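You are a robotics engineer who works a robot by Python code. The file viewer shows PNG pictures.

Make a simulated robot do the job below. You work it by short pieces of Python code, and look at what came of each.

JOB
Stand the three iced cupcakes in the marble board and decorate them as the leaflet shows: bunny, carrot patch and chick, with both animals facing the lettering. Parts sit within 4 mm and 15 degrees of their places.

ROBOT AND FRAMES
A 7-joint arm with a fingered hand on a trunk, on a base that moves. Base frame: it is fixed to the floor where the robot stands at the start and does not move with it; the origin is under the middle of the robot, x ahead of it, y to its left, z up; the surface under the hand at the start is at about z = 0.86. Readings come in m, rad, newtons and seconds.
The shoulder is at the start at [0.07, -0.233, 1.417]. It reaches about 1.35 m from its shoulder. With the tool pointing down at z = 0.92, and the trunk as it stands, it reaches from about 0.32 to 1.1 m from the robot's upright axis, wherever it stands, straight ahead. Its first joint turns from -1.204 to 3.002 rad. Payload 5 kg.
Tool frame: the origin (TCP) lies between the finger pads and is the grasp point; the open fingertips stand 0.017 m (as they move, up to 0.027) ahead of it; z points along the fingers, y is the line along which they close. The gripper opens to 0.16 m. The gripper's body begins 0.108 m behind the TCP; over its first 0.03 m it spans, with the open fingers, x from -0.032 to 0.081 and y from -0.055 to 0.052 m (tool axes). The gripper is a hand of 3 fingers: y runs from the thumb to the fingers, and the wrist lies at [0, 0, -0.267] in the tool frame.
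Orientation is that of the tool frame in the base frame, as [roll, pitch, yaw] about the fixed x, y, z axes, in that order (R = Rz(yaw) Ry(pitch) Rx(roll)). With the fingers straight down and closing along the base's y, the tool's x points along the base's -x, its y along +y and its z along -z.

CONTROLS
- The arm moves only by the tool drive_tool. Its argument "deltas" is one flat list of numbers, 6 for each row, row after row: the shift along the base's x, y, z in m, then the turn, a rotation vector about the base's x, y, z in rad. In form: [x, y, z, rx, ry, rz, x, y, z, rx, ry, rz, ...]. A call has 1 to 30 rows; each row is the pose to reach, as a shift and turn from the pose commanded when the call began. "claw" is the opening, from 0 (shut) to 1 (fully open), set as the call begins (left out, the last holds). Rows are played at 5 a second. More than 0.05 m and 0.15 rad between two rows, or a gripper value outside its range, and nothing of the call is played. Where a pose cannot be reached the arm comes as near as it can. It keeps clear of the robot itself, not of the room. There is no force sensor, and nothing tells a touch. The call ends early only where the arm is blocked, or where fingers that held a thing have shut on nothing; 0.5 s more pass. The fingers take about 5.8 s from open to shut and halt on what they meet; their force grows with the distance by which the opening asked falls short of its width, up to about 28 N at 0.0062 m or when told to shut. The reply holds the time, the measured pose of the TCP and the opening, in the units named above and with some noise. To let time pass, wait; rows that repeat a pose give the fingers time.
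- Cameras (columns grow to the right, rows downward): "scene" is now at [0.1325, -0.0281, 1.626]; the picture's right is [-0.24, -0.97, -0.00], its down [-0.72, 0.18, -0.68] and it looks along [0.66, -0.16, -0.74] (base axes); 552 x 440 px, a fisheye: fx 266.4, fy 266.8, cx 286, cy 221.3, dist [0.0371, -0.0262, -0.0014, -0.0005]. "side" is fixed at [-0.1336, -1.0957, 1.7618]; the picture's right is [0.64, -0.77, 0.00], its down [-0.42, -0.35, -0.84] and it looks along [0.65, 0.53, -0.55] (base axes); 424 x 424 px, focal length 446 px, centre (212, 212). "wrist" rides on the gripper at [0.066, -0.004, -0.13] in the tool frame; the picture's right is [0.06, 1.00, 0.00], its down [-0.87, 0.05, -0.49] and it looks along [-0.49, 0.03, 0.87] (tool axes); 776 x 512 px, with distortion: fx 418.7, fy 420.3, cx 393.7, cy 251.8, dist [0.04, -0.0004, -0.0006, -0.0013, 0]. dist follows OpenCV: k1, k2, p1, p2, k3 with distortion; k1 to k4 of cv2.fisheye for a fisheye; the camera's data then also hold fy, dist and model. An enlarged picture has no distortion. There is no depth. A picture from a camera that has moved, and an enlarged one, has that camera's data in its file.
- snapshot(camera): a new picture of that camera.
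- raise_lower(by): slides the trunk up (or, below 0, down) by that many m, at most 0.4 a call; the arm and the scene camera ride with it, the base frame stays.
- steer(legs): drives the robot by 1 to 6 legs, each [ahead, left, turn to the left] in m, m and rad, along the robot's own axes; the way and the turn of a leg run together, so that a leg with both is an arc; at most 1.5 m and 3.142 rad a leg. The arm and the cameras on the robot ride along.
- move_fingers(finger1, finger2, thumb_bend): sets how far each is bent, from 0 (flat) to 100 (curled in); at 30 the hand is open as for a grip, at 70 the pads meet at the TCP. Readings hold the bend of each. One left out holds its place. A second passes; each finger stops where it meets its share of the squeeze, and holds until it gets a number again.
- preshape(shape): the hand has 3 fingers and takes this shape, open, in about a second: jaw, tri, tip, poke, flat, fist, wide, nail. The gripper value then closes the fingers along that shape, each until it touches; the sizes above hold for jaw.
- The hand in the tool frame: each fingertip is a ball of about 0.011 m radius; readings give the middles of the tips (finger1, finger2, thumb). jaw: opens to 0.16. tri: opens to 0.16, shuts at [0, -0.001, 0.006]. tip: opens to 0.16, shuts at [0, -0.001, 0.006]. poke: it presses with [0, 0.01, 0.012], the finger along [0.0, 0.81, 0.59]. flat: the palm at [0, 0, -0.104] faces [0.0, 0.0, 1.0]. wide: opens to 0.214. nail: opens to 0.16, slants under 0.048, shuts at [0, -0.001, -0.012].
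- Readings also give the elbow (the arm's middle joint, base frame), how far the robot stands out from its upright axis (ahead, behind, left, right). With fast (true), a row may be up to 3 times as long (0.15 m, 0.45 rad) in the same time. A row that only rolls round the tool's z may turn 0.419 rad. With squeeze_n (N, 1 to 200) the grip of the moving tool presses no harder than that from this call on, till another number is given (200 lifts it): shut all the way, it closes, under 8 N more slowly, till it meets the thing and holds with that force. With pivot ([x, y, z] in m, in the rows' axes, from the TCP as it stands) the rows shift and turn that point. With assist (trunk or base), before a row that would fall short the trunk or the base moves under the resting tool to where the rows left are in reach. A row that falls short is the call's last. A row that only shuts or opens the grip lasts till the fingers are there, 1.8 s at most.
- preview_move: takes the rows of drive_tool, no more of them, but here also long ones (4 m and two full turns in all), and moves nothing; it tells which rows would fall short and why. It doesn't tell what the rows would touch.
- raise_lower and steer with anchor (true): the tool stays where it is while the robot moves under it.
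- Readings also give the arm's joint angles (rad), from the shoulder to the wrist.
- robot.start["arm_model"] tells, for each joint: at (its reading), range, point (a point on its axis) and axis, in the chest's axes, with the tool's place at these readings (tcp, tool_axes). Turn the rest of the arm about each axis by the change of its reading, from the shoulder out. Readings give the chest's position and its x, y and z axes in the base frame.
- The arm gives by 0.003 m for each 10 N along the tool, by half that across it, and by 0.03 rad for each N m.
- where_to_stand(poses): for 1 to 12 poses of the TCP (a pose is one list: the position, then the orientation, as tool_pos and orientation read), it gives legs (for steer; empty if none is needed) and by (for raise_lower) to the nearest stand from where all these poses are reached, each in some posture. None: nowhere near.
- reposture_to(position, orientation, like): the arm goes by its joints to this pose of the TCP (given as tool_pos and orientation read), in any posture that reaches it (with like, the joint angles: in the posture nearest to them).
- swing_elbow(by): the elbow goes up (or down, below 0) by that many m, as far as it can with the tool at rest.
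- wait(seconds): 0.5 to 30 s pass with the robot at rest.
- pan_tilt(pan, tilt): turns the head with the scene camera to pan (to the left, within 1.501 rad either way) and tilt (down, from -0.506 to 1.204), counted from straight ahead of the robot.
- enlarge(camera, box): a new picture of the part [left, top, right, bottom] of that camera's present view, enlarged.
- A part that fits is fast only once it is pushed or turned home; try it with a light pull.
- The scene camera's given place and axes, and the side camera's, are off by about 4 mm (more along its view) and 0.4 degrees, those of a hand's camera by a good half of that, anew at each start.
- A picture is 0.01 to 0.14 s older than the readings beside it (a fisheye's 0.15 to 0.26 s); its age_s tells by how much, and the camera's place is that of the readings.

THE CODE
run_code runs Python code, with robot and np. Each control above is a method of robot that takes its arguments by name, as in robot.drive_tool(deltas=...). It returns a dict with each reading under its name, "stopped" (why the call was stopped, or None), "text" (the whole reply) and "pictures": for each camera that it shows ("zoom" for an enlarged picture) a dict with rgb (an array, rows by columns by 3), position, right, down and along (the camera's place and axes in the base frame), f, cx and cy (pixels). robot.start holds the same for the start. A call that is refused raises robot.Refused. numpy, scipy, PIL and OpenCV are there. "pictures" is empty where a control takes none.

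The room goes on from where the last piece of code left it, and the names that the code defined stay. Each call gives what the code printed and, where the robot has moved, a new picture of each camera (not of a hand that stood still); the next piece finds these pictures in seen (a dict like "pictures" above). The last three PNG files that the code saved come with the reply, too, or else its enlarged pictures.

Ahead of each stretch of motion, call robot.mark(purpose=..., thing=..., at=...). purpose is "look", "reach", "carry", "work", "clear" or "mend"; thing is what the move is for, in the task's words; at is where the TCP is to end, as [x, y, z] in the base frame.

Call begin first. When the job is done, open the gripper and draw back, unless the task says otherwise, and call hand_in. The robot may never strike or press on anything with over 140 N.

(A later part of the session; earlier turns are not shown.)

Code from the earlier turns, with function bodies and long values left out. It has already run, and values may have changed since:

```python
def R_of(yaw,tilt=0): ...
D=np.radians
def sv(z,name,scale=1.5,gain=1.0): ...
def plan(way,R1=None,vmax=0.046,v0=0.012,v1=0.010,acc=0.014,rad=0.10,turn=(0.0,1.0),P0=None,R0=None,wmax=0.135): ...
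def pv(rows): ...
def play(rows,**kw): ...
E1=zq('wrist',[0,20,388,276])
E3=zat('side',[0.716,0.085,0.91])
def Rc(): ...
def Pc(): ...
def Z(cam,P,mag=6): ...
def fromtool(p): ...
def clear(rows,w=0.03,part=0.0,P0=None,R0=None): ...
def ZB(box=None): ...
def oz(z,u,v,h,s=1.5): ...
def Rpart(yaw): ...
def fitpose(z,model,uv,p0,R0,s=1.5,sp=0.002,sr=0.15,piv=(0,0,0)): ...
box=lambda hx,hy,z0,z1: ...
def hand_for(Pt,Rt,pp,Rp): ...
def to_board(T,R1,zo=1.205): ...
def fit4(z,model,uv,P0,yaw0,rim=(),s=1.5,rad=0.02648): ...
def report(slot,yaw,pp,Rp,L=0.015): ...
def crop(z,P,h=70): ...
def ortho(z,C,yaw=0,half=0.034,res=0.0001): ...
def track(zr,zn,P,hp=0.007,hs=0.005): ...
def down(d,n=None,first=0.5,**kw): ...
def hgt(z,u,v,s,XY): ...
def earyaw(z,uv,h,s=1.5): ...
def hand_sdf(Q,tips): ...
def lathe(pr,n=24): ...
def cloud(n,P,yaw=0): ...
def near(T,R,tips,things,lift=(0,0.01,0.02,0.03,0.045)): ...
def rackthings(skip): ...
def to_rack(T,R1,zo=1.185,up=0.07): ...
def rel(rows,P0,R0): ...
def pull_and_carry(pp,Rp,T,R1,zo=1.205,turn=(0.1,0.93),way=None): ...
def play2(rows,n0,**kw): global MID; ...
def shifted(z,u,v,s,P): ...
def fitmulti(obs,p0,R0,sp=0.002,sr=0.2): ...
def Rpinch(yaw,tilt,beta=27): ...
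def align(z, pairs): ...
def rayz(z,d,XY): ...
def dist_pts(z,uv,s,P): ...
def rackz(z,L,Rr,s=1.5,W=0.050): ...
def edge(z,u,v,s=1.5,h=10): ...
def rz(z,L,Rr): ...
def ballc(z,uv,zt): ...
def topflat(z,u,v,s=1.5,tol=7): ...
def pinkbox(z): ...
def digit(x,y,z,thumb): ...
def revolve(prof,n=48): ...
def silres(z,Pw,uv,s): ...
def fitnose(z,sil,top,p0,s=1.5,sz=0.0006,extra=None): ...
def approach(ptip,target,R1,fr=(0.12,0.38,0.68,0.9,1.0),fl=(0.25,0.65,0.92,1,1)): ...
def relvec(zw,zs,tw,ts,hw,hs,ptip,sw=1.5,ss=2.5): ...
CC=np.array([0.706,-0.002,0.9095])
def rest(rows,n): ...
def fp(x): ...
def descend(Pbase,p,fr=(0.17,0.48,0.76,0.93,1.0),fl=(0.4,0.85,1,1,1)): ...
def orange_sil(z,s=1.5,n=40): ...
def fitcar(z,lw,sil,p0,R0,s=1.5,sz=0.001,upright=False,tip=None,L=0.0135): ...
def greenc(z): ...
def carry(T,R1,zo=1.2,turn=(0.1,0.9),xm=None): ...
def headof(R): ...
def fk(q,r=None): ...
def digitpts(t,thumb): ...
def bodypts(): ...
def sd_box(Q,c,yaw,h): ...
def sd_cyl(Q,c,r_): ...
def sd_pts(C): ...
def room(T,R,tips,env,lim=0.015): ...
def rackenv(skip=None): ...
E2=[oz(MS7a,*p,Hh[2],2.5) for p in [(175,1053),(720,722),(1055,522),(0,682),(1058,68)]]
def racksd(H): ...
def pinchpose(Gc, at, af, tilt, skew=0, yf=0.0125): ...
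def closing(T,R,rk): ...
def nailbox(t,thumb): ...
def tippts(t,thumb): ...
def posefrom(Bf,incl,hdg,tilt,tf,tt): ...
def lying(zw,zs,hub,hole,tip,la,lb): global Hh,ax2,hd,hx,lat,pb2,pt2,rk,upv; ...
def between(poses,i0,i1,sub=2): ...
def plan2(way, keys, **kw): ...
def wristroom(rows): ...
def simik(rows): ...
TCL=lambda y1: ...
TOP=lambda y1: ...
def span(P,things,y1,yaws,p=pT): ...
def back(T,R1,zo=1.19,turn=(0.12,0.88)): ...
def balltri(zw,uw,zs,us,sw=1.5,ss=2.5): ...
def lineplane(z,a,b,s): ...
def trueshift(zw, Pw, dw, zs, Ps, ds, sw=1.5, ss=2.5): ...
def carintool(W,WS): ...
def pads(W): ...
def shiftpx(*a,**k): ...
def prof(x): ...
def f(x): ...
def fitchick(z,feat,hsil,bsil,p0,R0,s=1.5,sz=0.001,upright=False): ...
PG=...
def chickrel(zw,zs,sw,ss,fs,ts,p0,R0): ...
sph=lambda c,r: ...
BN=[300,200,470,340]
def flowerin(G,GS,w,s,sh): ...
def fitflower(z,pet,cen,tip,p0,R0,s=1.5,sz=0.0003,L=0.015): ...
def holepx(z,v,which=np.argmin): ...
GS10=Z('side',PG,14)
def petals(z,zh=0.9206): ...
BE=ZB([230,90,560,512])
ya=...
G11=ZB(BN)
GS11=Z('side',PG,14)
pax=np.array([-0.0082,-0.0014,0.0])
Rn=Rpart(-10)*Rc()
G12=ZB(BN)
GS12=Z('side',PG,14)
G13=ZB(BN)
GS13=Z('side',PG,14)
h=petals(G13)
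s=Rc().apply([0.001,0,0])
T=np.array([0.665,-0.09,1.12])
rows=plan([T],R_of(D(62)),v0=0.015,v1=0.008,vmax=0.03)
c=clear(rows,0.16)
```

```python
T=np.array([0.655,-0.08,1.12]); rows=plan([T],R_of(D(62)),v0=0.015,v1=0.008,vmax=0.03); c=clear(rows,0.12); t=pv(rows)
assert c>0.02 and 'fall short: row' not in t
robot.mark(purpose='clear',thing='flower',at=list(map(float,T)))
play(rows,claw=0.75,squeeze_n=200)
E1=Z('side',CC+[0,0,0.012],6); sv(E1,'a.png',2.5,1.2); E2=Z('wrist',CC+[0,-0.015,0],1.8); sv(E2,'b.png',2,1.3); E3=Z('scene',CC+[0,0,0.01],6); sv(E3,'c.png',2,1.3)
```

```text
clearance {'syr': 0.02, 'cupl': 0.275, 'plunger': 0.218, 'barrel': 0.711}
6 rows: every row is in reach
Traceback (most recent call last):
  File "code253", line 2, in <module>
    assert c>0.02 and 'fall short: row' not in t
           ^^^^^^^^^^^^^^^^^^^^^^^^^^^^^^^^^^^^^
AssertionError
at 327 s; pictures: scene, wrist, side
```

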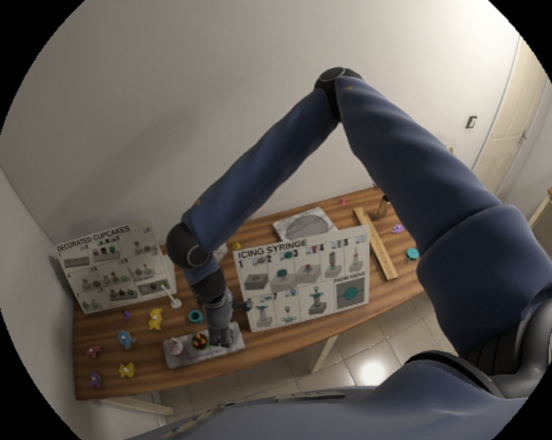

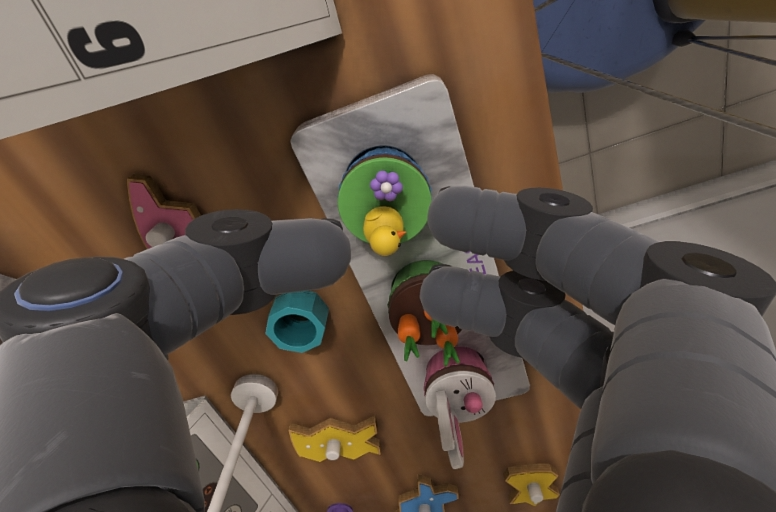

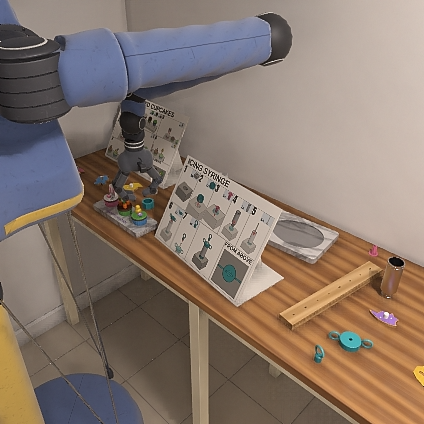

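```python
robot.mark(purpose='clear',thing='flower',at=list(map(float,T)))
play(rows,claw=0.75,squeeze_n=200)
E1=Z('side',CC+[0,0,0.012],6); sv(E1,'a.png',2.5,1.2); E2=Z('wrist',CC+[0,-0.015,0],1.8); sv(E2,'b.png',2,1.3); E3=Z('scene',CC+[0,0,0.01],6); sv(E3,'c.png',2,1.3)
```

```text
stopped None t 329.3 pos [ 0.6539 -0.0803  1.1199] ori [-3.134 -0.005 -2.06 ] w 0.1196
   q [ 1.787  0.035 -1.874  2.351 -1.222 -0.049  0.981] elbow [ 0.8123 -0.4355  1.6346] base [0.25, -0.0921, -0.206] chest [0.2543, -0.0959, 1.5243]
   tips [[0.0148, 0.0703, 0.0061], [-0.0156, 0.0697, 0.006], [0.0, -0.0723, 0.0052]] bend [40.0, 40.0, 40.0]
at 329 s; pictures: scene, wrist, side, a.png, b.png, c.png
```

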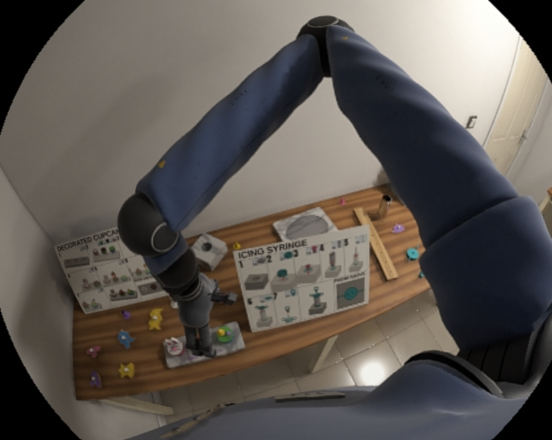

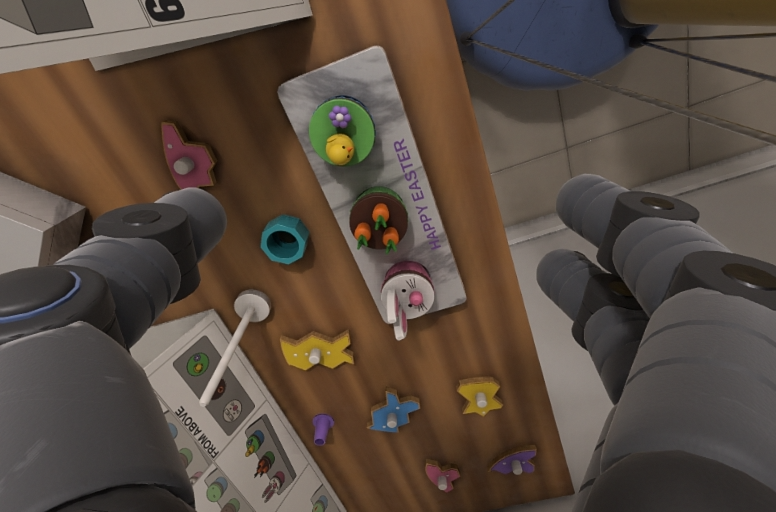

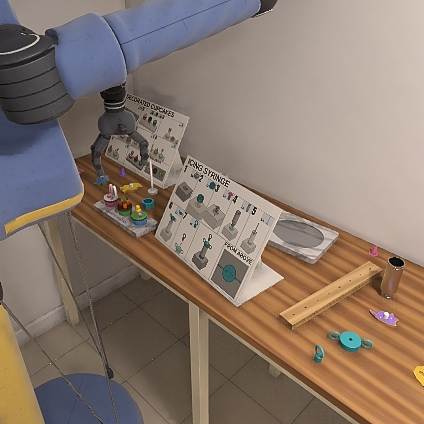

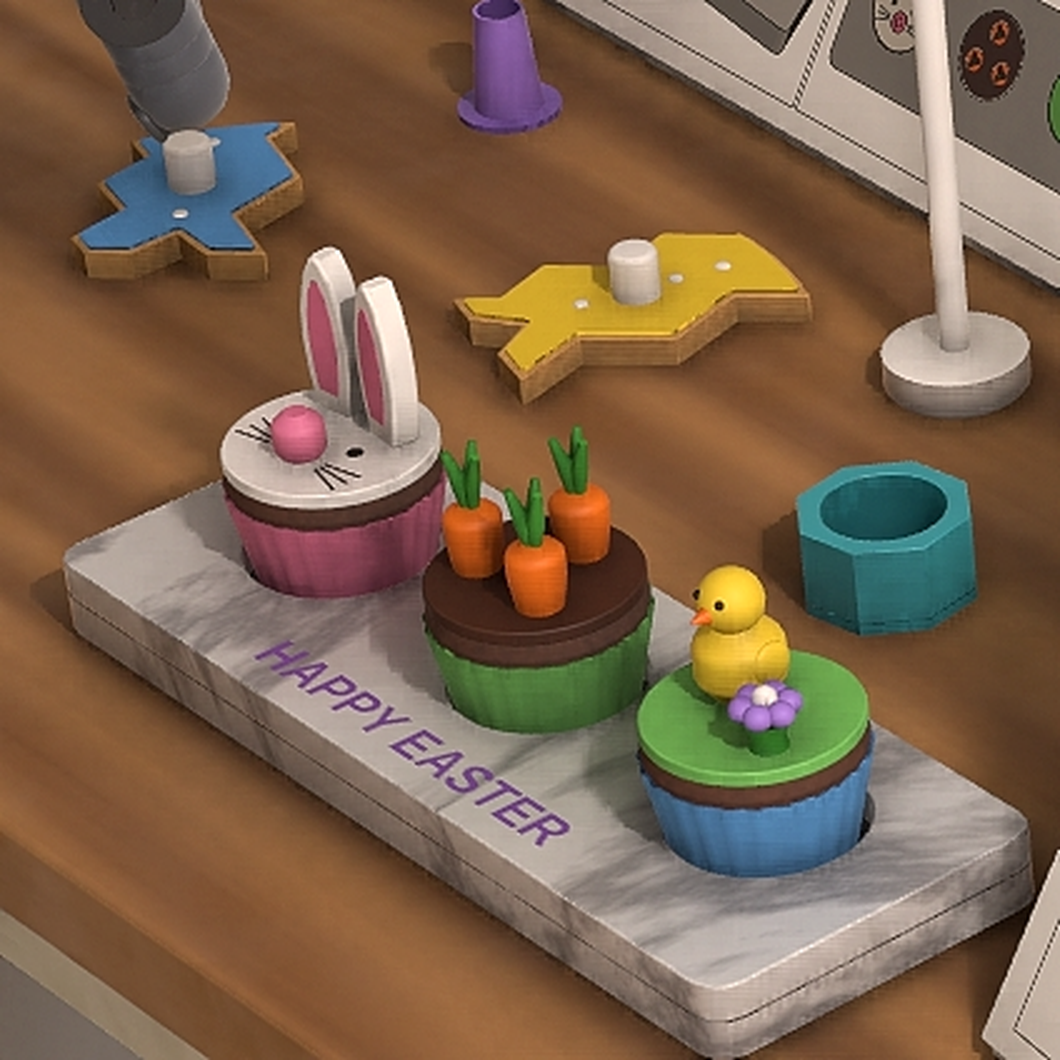

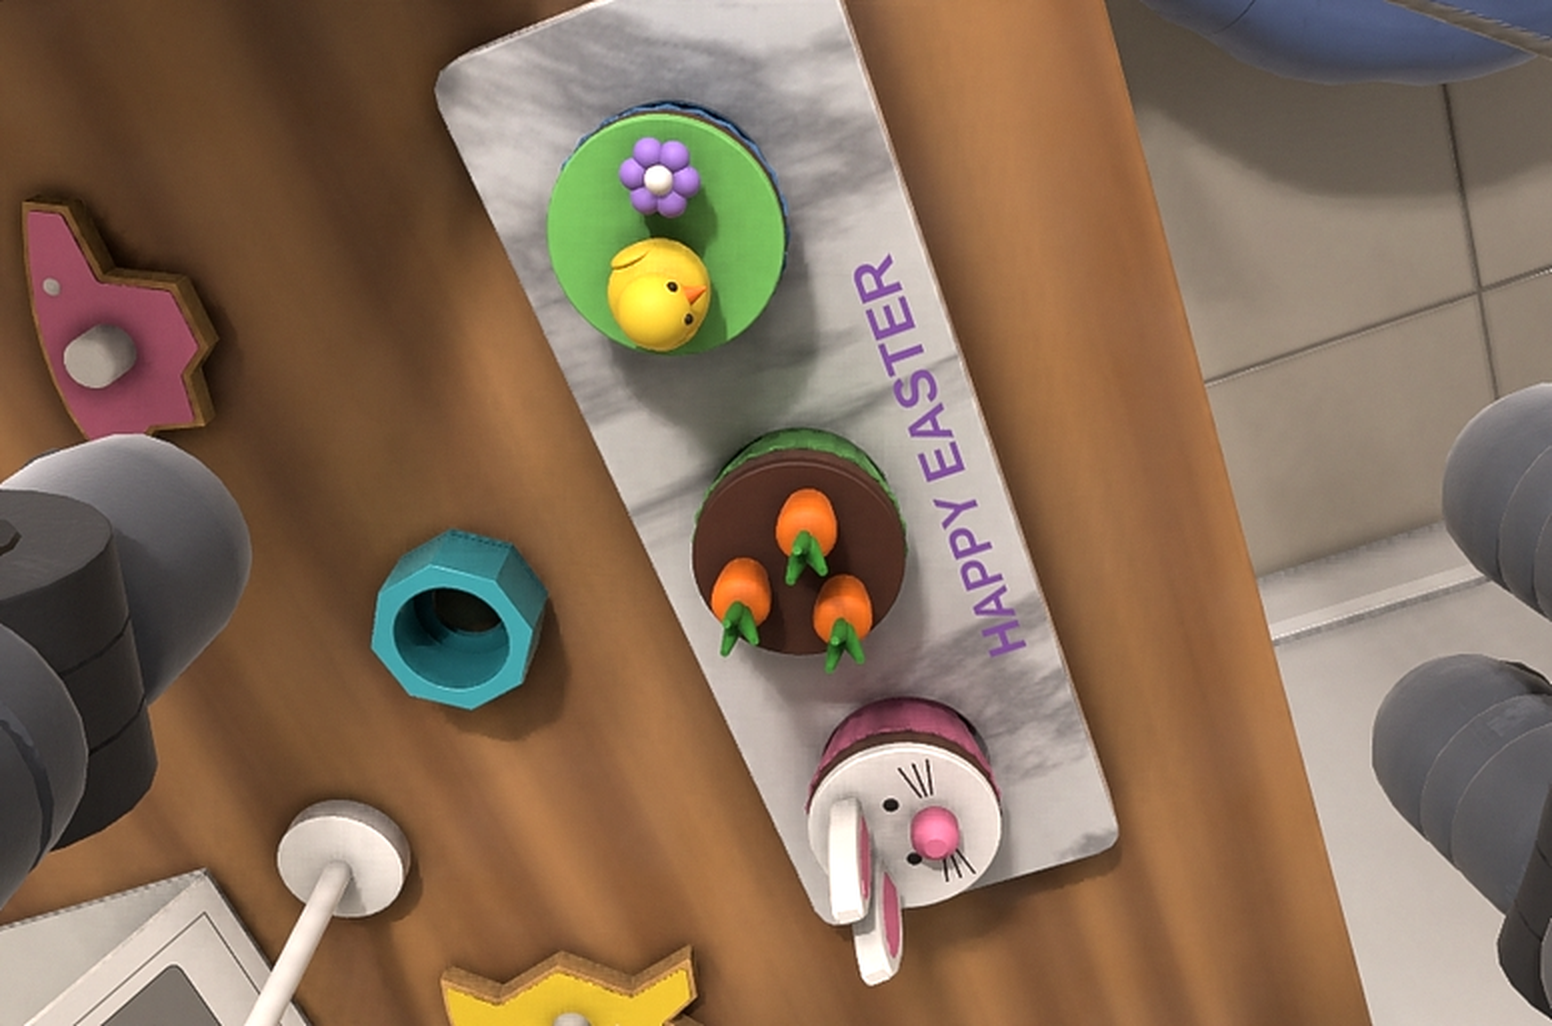

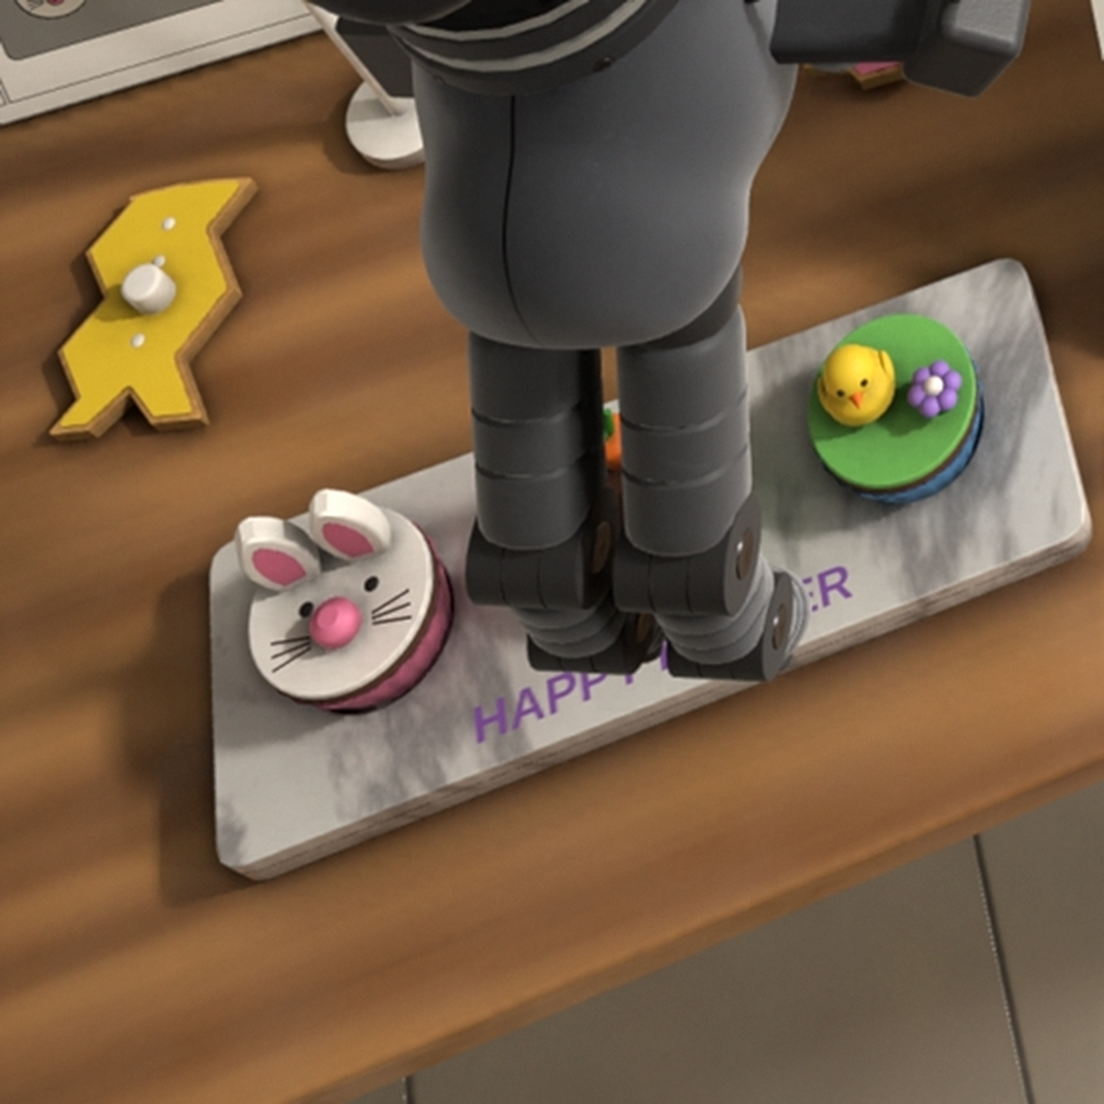

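```python
from PIL import Image
r1=robot.snapshot(camera="scene")
r2=robot.snapshot(camera="wrist")
r3=robot.snapshot(camera="side")
for n,r,c in (("F1",r1,"scene"),("F2",r2,"wrist"),("F3",r3,"side")):
    im=Image.fromarray(np.asarray(r["pictures"][c]["rgb"]).astype(np.uint8))
    im=im.resize((im.width*2,im.height*2),Image.LANCZOS)
    im.save(n+".png")
print(r3["text"][:1500])
```

```text
taken
at 329 s; pictures: F1.png, F2.png, F3.png
```

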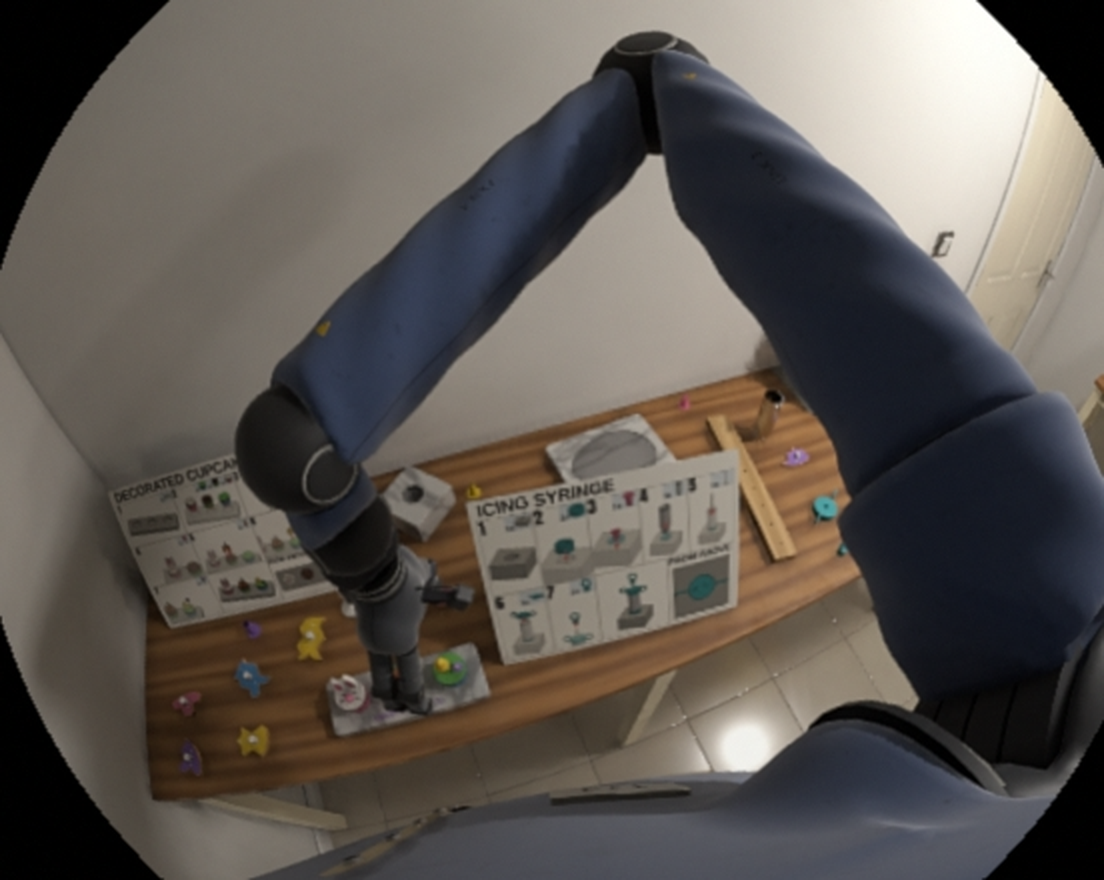

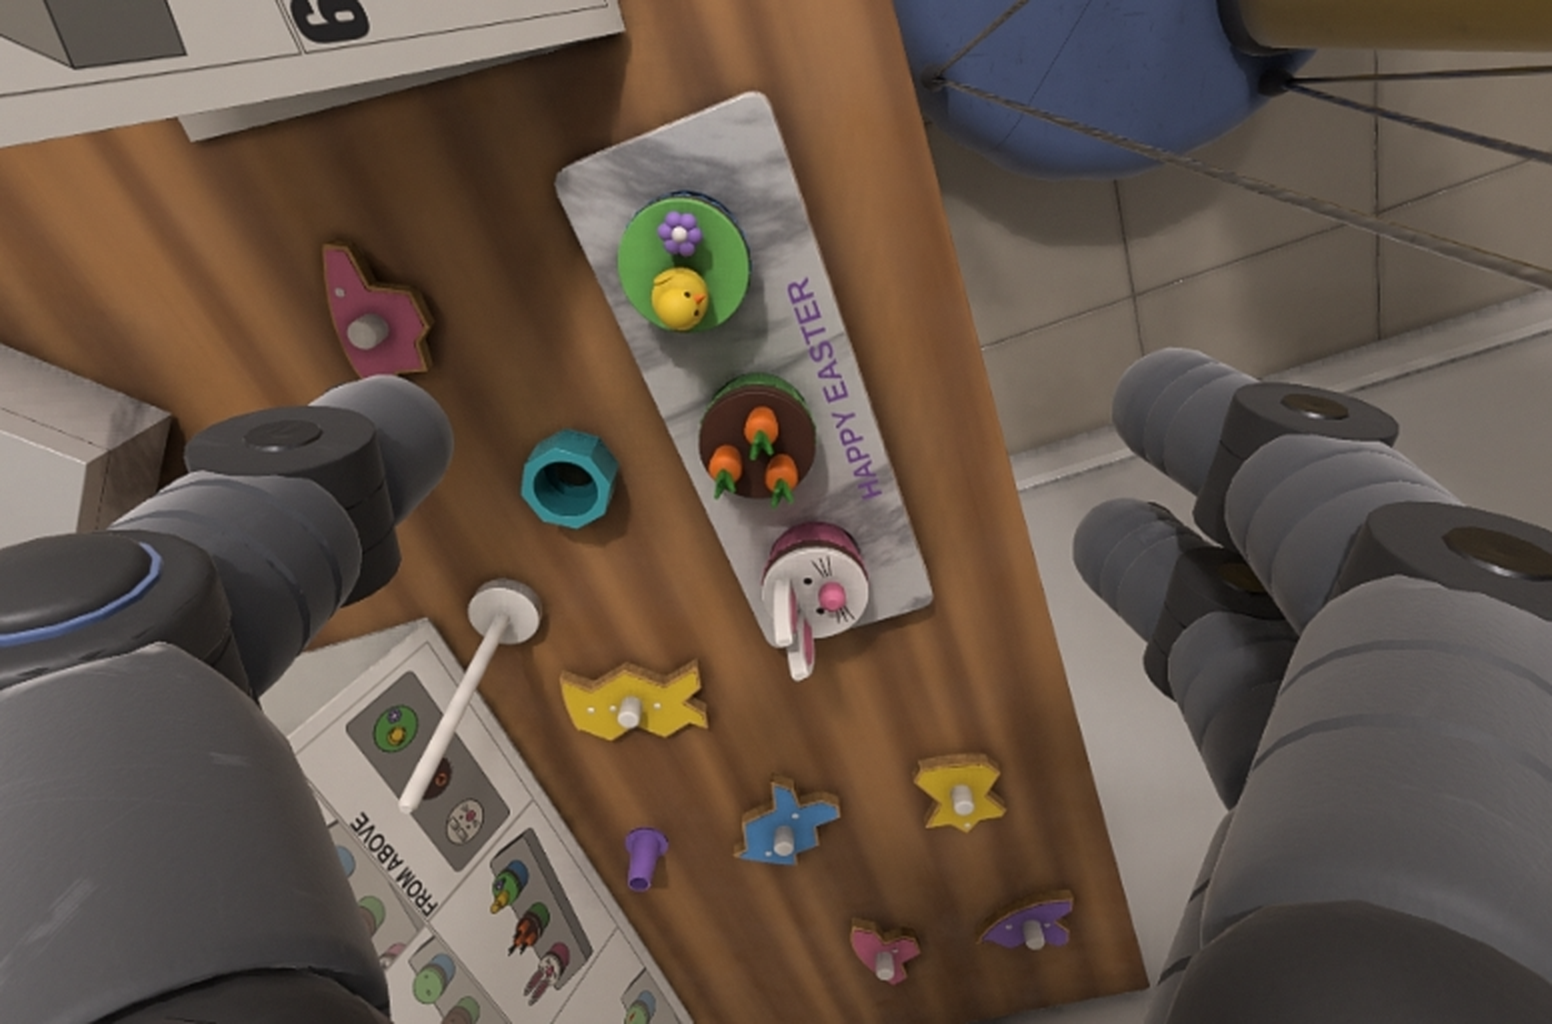

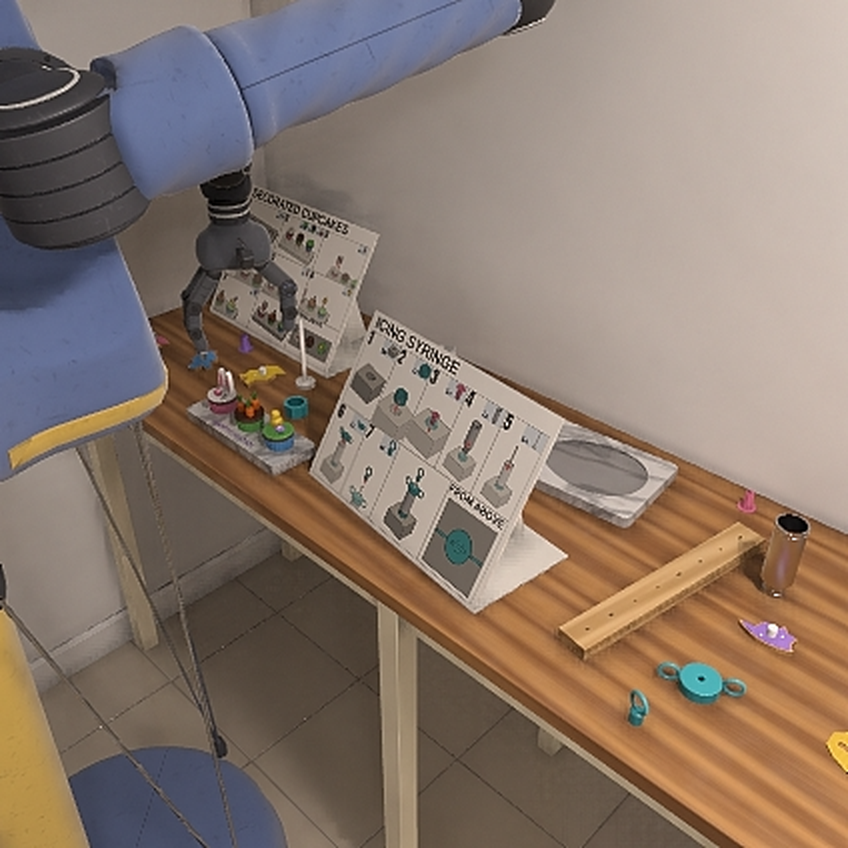

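Request:
hand_in()

```text
Handed in.
```

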